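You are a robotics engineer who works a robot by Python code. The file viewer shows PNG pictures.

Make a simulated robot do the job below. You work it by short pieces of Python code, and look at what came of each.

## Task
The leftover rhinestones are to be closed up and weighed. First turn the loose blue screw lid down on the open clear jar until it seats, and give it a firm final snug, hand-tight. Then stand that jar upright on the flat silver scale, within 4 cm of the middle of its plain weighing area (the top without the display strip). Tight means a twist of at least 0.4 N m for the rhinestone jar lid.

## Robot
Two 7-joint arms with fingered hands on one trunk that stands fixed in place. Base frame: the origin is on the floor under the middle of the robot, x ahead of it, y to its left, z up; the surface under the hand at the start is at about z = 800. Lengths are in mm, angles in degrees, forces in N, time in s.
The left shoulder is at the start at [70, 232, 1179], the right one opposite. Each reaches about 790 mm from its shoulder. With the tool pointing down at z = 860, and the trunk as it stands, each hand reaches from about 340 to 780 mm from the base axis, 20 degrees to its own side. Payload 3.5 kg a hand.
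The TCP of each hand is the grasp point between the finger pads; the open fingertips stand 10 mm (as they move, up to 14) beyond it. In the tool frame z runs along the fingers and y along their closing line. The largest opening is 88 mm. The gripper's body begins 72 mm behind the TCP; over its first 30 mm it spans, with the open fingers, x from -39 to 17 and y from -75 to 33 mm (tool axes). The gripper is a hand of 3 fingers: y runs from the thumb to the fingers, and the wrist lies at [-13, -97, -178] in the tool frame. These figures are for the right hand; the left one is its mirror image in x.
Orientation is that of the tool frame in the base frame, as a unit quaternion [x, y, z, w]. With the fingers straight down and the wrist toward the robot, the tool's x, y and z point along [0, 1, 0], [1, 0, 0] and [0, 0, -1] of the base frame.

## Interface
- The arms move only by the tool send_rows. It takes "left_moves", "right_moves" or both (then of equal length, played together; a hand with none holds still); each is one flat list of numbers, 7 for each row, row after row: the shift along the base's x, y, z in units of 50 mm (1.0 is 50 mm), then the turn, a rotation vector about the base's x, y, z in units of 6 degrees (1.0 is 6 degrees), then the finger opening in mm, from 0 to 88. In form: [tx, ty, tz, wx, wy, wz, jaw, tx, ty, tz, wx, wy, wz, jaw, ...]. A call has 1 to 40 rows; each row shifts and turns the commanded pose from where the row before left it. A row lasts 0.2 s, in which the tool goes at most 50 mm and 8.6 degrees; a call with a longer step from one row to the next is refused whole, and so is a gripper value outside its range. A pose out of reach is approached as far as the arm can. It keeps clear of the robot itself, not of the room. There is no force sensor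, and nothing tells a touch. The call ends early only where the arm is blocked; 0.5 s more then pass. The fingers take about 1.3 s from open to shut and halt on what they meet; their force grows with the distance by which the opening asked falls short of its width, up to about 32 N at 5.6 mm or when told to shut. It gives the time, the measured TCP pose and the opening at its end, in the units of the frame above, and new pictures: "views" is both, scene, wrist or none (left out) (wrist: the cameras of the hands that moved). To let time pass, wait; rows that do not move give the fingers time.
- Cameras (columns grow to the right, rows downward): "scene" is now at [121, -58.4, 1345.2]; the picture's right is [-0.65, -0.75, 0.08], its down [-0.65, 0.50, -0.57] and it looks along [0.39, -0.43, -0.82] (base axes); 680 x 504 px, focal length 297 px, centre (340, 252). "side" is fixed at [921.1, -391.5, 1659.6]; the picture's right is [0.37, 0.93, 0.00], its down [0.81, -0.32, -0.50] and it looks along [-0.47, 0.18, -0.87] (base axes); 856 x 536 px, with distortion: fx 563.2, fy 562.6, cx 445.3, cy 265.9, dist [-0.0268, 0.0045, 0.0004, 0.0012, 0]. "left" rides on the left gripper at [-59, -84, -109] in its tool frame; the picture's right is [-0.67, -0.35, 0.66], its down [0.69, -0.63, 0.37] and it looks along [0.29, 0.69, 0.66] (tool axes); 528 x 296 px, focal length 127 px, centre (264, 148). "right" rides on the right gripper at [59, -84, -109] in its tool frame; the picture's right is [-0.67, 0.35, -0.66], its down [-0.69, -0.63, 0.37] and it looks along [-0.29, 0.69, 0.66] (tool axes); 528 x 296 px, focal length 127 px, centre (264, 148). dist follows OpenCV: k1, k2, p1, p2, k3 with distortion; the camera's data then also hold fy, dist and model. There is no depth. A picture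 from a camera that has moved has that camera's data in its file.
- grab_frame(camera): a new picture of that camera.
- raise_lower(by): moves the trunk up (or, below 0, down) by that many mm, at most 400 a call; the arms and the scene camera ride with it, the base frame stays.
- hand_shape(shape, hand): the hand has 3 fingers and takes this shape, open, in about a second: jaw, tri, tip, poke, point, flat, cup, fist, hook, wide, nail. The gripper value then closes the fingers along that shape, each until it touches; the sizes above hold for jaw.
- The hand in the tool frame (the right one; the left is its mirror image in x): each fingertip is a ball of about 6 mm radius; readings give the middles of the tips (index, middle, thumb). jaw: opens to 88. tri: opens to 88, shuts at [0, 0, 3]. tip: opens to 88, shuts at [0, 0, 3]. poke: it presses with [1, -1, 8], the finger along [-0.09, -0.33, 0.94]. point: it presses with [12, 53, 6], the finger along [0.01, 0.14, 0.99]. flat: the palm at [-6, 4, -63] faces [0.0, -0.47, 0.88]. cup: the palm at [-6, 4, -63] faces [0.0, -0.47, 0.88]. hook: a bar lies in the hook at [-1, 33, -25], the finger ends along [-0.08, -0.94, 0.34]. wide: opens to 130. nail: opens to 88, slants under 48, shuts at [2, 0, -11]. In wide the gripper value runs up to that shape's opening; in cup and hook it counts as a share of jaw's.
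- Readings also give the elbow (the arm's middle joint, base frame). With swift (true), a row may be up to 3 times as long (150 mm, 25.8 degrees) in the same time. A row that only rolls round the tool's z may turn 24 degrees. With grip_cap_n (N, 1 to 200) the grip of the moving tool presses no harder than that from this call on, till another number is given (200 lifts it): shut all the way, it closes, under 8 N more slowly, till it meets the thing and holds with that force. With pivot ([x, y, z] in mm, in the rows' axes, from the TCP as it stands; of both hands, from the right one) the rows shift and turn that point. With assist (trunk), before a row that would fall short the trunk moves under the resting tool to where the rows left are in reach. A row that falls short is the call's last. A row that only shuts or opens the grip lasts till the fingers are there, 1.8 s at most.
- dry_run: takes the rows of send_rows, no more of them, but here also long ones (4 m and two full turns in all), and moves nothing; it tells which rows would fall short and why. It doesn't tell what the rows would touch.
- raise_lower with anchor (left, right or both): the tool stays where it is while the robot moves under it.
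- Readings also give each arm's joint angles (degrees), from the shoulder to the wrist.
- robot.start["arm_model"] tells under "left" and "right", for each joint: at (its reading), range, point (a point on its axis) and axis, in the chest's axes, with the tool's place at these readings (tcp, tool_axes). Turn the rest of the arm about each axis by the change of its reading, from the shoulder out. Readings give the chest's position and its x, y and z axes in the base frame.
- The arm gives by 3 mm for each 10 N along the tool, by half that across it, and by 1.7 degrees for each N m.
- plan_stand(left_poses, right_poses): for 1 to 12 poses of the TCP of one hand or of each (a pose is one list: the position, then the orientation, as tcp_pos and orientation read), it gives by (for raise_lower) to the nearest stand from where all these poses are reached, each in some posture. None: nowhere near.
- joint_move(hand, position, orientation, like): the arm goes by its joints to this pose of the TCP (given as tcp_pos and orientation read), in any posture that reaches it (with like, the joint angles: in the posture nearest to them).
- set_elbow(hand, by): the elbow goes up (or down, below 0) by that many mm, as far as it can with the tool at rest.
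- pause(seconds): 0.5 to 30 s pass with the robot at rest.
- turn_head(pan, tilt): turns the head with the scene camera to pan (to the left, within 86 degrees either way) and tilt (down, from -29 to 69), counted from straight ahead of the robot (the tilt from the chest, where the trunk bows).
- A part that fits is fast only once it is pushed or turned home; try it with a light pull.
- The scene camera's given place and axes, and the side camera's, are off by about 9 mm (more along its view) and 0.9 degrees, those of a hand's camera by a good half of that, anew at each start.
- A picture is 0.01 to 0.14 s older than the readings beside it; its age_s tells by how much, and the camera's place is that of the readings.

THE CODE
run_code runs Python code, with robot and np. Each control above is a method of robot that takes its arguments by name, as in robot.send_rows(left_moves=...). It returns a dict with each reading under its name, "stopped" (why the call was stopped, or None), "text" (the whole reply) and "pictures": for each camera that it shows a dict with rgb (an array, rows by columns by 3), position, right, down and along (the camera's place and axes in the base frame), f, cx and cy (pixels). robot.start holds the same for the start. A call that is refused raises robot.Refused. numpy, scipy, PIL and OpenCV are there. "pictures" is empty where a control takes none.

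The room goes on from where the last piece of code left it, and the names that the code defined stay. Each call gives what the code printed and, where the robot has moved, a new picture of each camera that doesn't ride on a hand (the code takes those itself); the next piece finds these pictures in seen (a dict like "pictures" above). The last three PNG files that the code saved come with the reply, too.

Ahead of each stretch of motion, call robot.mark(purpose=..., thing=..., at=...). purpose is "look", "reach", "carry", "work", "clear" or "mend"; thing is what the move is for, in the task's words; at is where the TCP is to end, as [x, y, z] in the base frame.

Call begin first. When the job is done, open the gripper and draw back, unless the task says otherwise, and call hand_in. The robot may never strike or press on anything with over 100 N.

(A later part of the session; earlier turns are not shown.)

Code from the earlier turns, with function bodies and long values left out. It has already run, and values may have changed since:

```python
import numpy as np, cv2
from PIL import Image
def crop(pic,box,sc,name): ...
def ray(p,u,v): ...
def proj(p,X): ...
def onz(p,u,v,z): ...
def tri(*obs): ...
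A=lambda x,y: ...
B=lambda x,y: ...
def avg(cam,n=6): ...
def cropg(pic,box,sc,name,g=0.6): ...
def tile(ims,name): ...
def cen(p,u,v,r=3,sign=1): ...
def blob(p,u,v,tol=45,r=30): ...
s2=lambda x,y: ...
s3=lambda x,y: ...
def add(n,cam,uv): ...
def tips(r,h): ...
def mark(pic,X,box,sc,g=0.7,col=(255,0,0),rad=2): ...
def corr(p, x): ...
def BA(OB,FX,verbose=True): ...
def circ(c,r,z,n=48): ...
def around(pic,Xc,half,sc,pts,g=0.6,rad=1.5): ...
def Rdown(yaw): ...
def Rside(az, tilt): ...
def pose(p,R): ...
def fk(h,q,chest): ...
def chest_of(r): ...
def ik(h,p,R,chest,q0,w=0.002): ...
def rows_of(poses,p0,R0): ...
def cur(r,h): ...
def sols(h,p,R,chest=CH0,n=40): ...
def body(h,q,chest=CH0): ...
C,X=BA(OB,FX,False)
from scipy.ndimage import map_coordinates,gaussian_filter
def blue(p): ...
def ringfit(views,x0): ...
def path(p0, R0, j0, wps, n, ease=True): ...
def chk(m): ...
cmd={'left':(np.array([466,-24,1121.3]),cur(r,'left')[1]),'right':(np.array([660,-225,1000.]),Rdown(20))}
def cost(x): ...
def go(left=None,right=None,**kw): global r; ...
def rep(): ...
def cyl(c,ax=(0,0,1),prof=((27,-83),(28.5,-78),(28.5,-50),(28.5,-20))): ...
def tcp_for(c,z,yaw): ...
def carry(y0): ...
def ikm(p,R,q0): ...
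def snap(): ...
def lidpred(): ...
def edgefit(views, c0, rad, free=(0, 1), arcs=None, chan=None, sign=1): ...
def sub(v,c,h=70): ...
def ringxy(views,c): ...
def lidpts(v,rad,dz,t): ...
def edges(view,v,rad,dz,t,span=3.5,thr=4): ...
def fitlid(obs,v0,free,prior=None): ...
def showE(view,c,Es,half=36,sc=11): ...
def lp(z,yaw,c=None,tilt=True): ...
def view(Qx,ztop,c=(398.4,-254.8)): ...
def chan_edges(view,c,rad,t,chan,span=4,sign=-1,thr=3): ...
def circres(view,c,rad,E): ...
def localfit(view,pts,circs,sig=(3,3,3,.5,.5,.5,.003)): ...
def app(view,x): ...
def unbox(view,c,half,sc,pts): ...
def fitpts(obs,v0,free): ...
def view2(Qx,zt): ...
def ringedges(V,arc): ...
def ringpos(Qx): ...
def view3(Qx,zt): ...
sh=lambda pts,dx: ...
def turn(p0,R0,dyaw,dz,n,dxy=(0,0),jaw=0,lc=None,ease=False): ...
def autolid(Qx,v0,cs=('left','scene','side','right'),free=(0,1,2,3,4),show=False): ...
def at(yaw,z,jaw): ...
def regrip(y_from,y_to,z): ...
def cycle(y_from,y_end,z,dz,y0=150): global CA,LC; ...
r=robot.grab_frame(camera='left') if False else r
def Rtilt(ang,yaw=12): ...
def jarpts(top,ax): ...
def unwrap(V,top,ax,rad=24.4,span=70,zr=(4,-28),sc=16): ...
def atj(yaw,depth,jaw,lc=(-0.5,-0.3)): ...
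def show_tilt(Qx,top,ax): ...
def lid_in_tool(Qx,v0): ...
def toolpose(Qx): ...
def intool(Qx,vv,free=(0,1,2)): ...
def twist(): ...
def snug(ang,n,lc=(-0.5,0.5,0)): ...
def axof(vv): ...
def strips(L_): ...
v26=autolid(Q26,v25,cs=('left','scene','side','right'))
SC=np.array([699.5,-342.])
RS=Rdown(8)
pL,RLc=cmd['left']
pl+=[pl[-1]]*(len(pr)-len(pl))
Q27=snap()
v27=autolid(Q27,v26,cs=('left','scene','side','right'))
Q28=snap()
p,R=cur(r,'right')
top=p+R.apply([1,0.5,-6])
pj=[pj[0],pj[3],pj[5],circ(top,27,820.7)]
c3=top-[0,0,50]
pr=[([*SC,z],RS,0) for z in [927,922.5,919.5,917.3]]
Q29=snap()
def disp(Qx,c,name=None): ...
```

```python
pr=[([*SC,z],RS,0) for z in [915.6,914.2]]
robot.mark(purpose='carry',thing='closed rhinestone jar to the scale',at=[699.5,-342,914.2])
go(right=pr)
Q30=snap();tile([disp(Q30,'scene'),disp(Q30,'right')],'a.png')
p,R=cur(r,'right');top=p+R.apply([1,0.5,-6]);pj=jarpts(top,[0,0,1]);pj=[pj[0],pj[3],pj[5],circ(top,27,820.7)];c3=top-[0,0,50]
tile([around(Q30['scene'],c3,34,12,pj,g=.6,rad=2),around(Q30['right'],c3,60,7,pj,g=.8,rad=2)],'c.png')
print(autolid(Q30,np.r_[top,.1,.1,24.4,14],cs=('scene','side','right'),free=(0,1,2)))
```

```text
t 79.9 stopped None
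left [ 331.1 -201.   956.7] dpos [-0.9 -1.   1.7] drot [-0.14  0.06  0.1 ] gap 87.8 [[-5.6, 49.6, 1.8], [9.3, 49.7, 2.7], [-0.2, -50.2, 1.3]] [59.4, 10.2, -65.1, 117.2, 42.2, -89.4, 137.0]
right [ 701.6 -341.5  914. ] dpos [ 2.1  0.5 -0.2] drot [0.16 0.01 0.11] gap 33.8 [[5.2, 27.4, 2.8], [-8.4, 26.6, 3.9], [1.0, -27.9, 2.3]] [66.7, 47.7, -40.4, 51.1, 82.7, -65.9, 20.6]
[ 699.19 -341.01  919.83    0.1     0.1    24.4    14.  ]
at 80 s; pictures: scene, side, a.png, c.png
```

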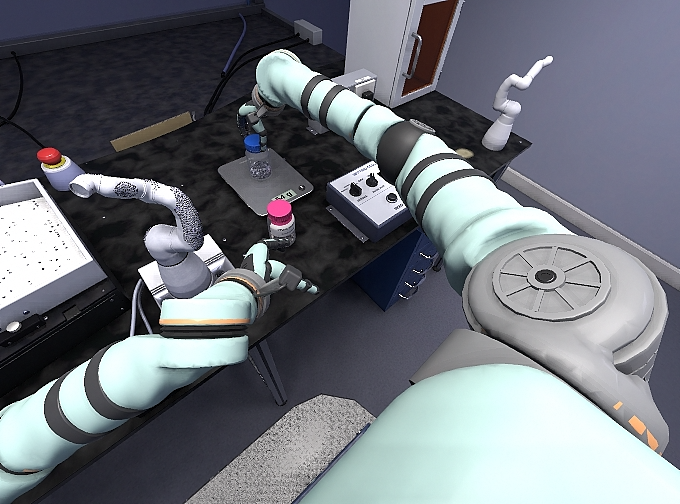

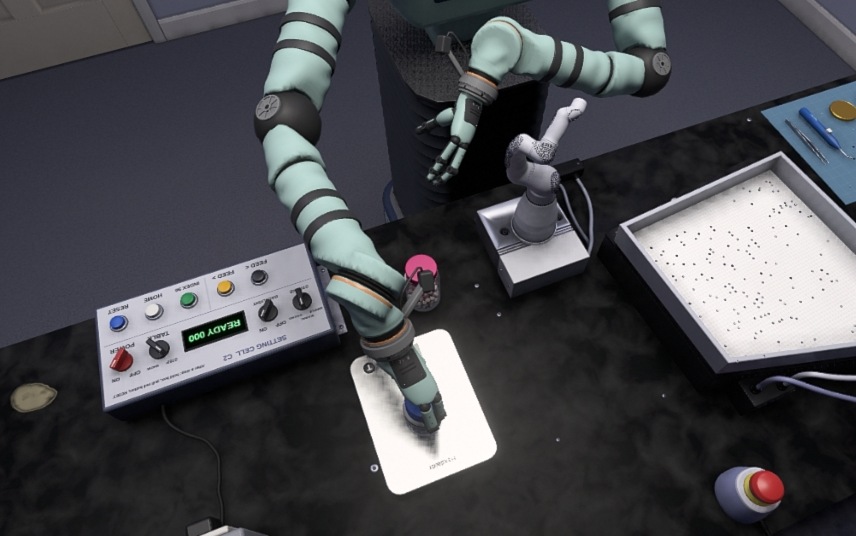

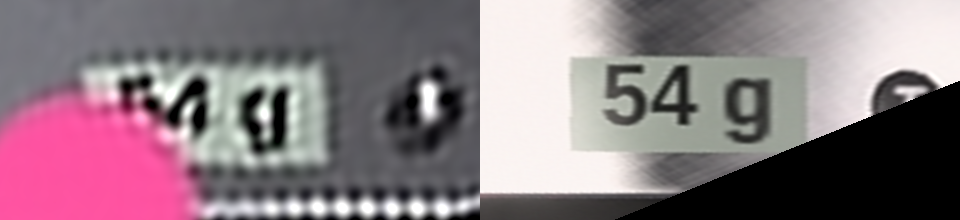

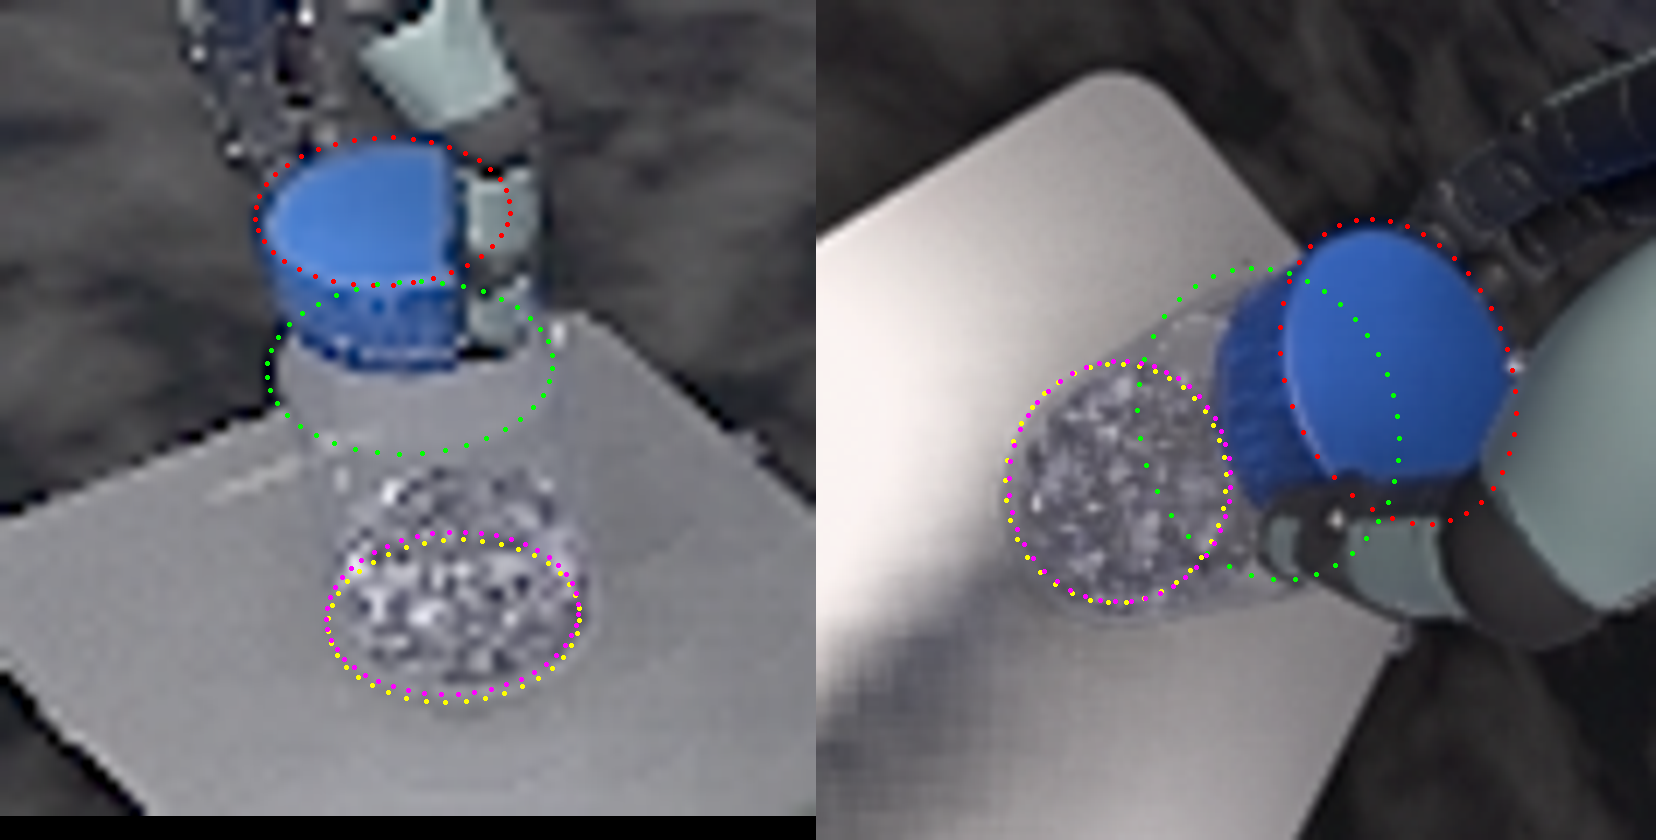

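```python
p0_,R0_=cmd['right']
pr=[(p0_,R0_,72)]+path(p0_,R0_,72,[(p0_+[-1,0,28],RS,80),([660,-358,995],RS,88),([560,-410,1045],RS,88)],10)
m=rows_of(pr,*cmd['right']);t=robot.dry_run(right_moves=m)['text'];print(chk(m),t[:60])
if t.startswith('every'):
    robot.mark(purpose='clear',thing='closed rhinestone jar on the scale',at=[560,-410,1045])
    go(right=pr)
    Q31=snap()
    vf=autolid(Q31,[699,-341,921,.1,.1,24.4,14],cs=('scene','side','right'));print(vf)
    tile([disp(Q31,'scene'),disp(Q31,'right')],'a.png')
    pj=jarpts(vf[:3],[0,0,1]);pj=[pj[0],pj[3],pj[5],circ([699,-342],40,820.7)];c3=vf[:3]-[0,0,70]
    tile([around(Q31['scene'],c3,55,8,pj,g=.7,rad=2),around(Q31['side'],c3,95,4,pj,g=1,rad=2)],'c.png')
    print('pink',tri(*[(Q31[c],*blob(Q31[c],*proj(Q31[c],X['pink'])[0],tol=55)[:2]) for c in ('scene','side')]),X['pink'])
    cropg(Q31['right'],(0,0,528,296),3,'b.png',.8)
```

```text
(11, np.float64(30.1), np.float64(0.0)) every row is in reach
right fingertips at the last pose, as 
t 83.5 stopped None
left [ 331.1 -201.   956.6] dpos [-0.9 -1.   1.6] drot [-0.14  0.06  0.1 ] gap 87.8 [[-5.6, 49.6, 1.8], [9.3, 49.7, 2.7], [-0.2, -50.2, 1.3]] [59.4, 10.3, -65.0, 117.1, 42.3, -89.1, 136.8]
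right [ 558.5 -407.2 1044.1] dpos [-1.5  2.8 -0.9] drot [ 0.17 -0.15  0.11] gap 87.8 [[5.5, 48.8, 2.0], [-9.5, 50.2, 3.0], [-0.3, -50.0, 0.4]] [52.6, 82.1, -29.4, 92.9, 102.5, -79.3, 37.6]
[ 697.77 -342.44  918.51    0.15   -4.49   24.4    14.  ]
pink (array([ 498.06, -271.69,  901.24]), array([0.39, 0.39])) [ 497.62 -271.81  901.21]
at 83 s; pictures: scene, side, a.png, c.png, b.png
```

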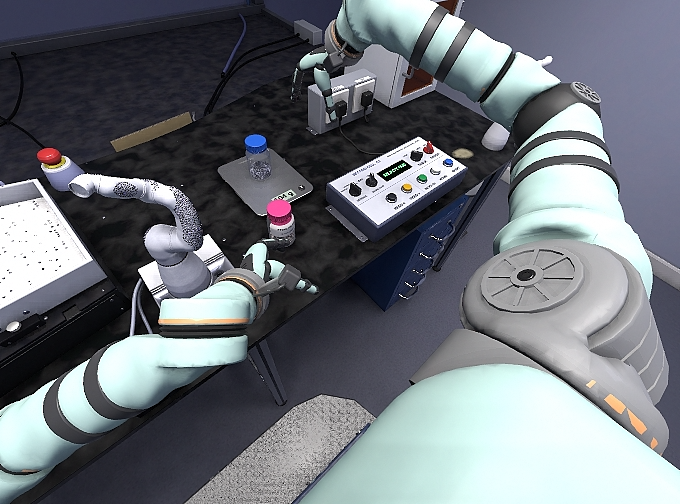

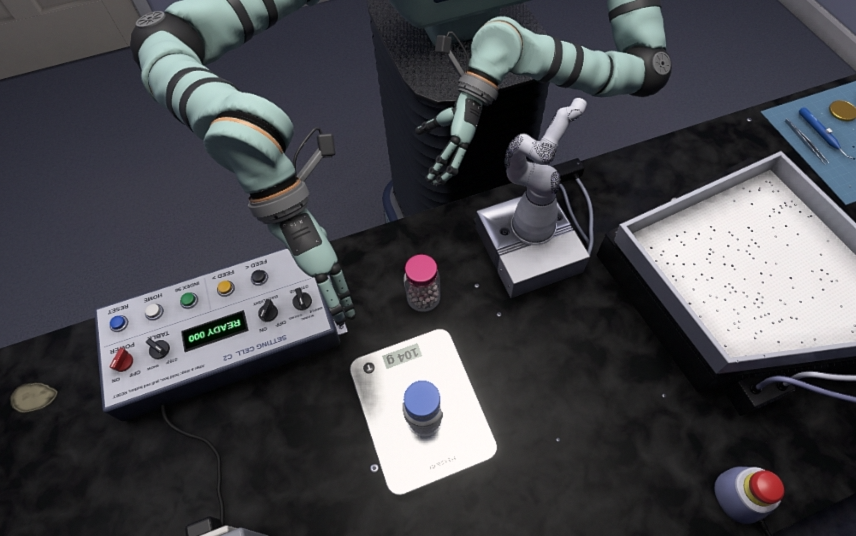

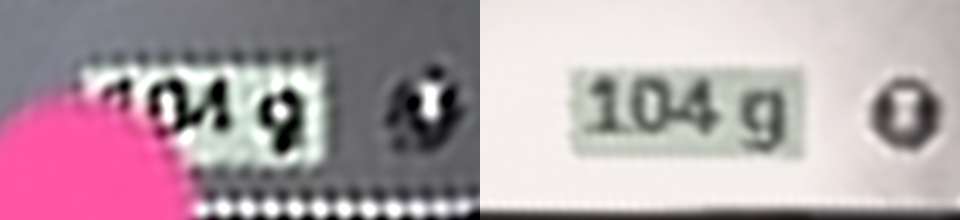

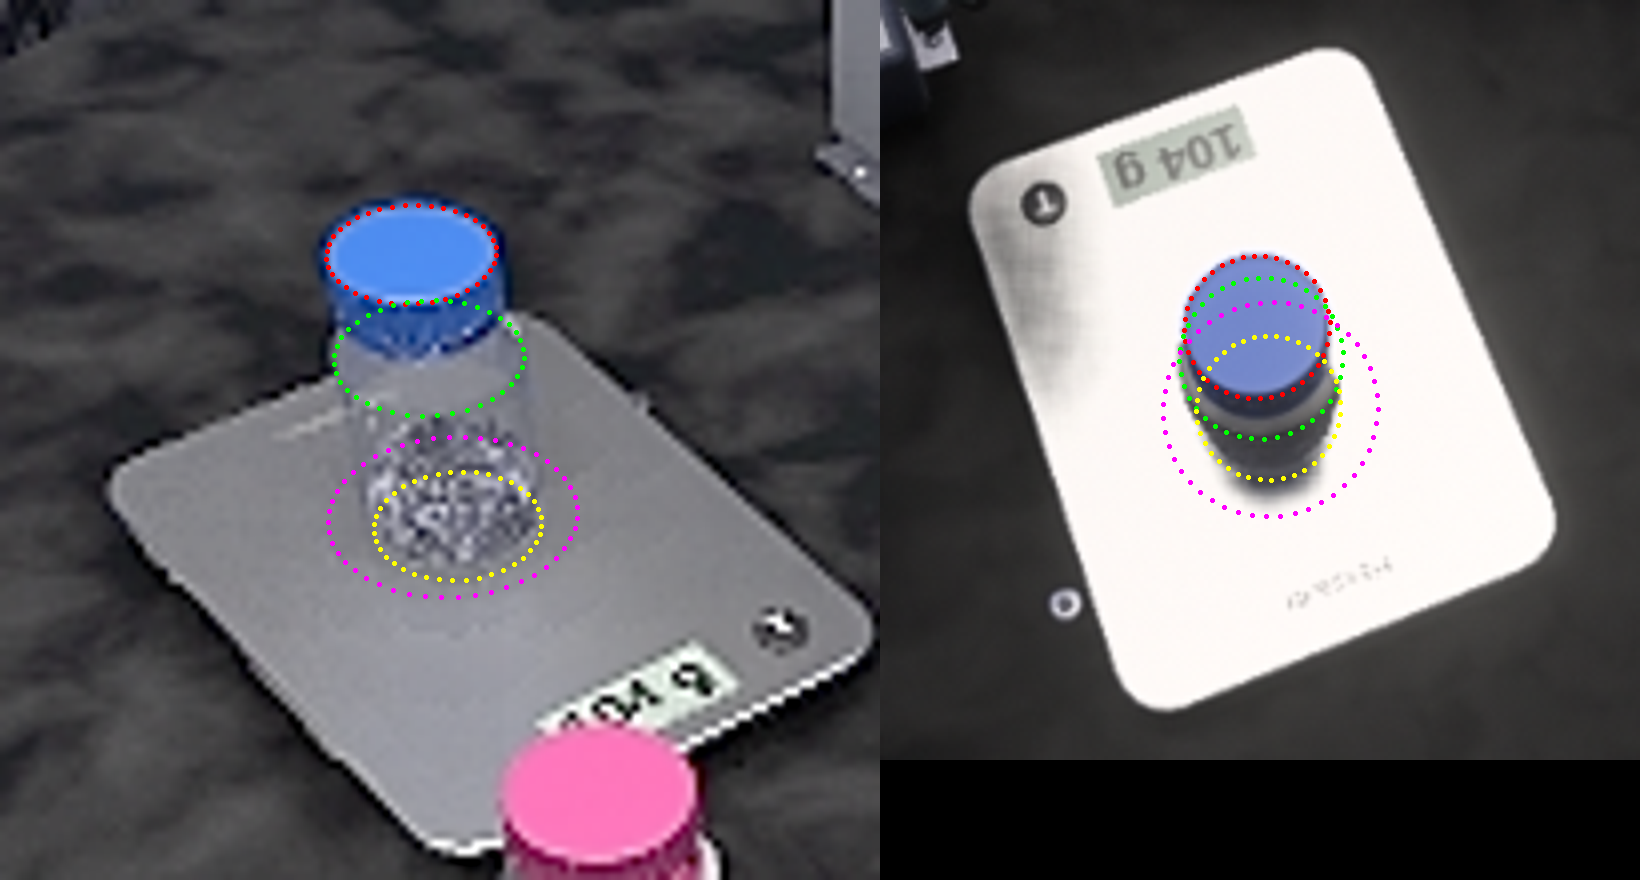

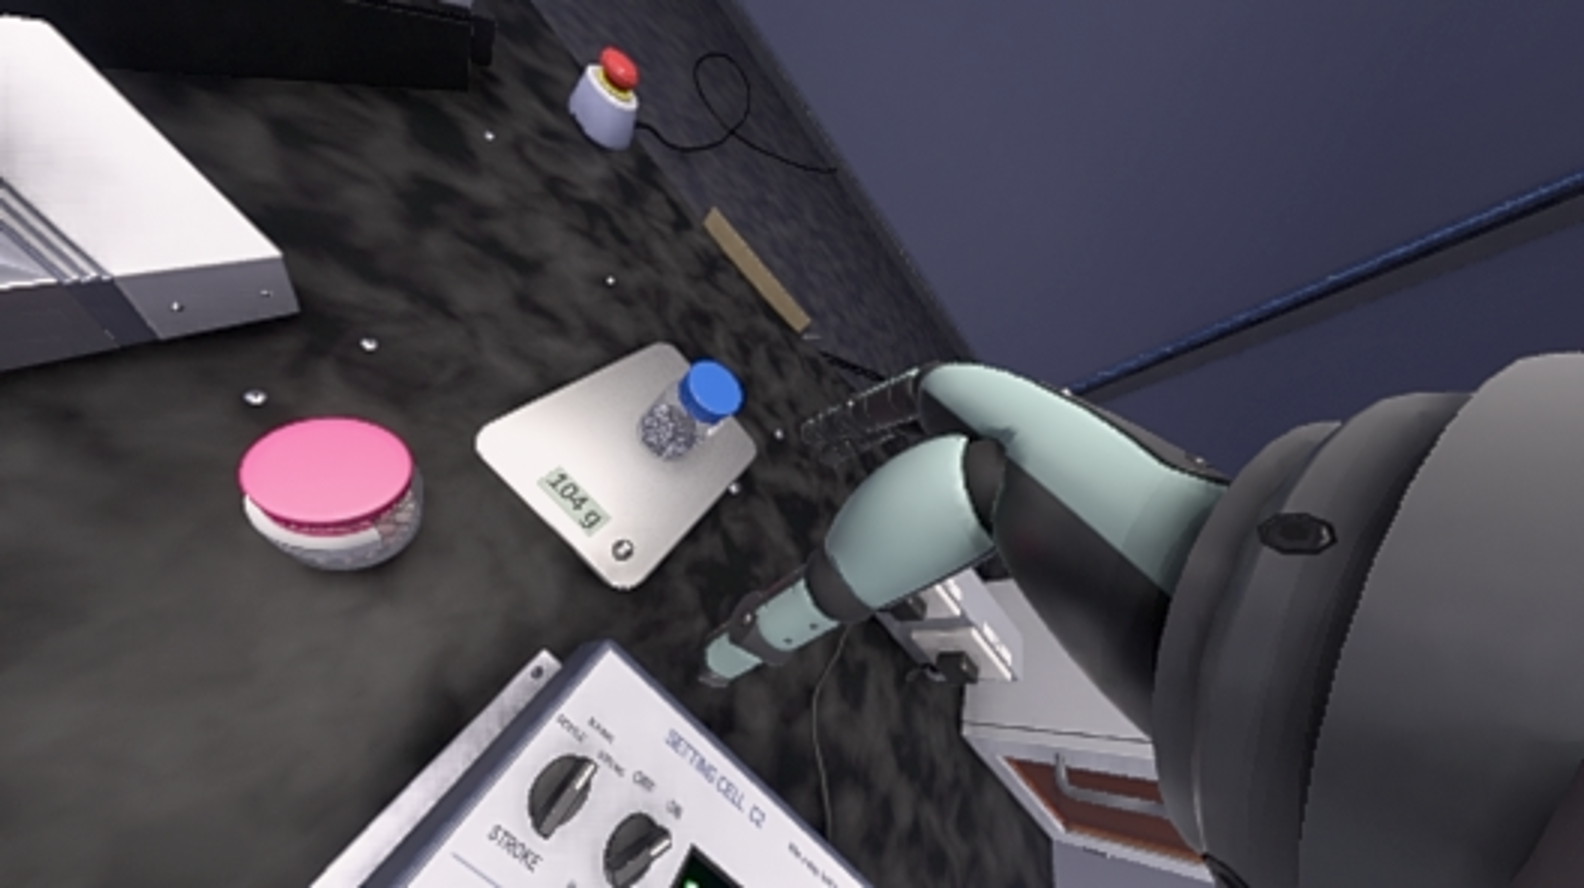

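Request:
hand_in()

```text
Handed in.
```

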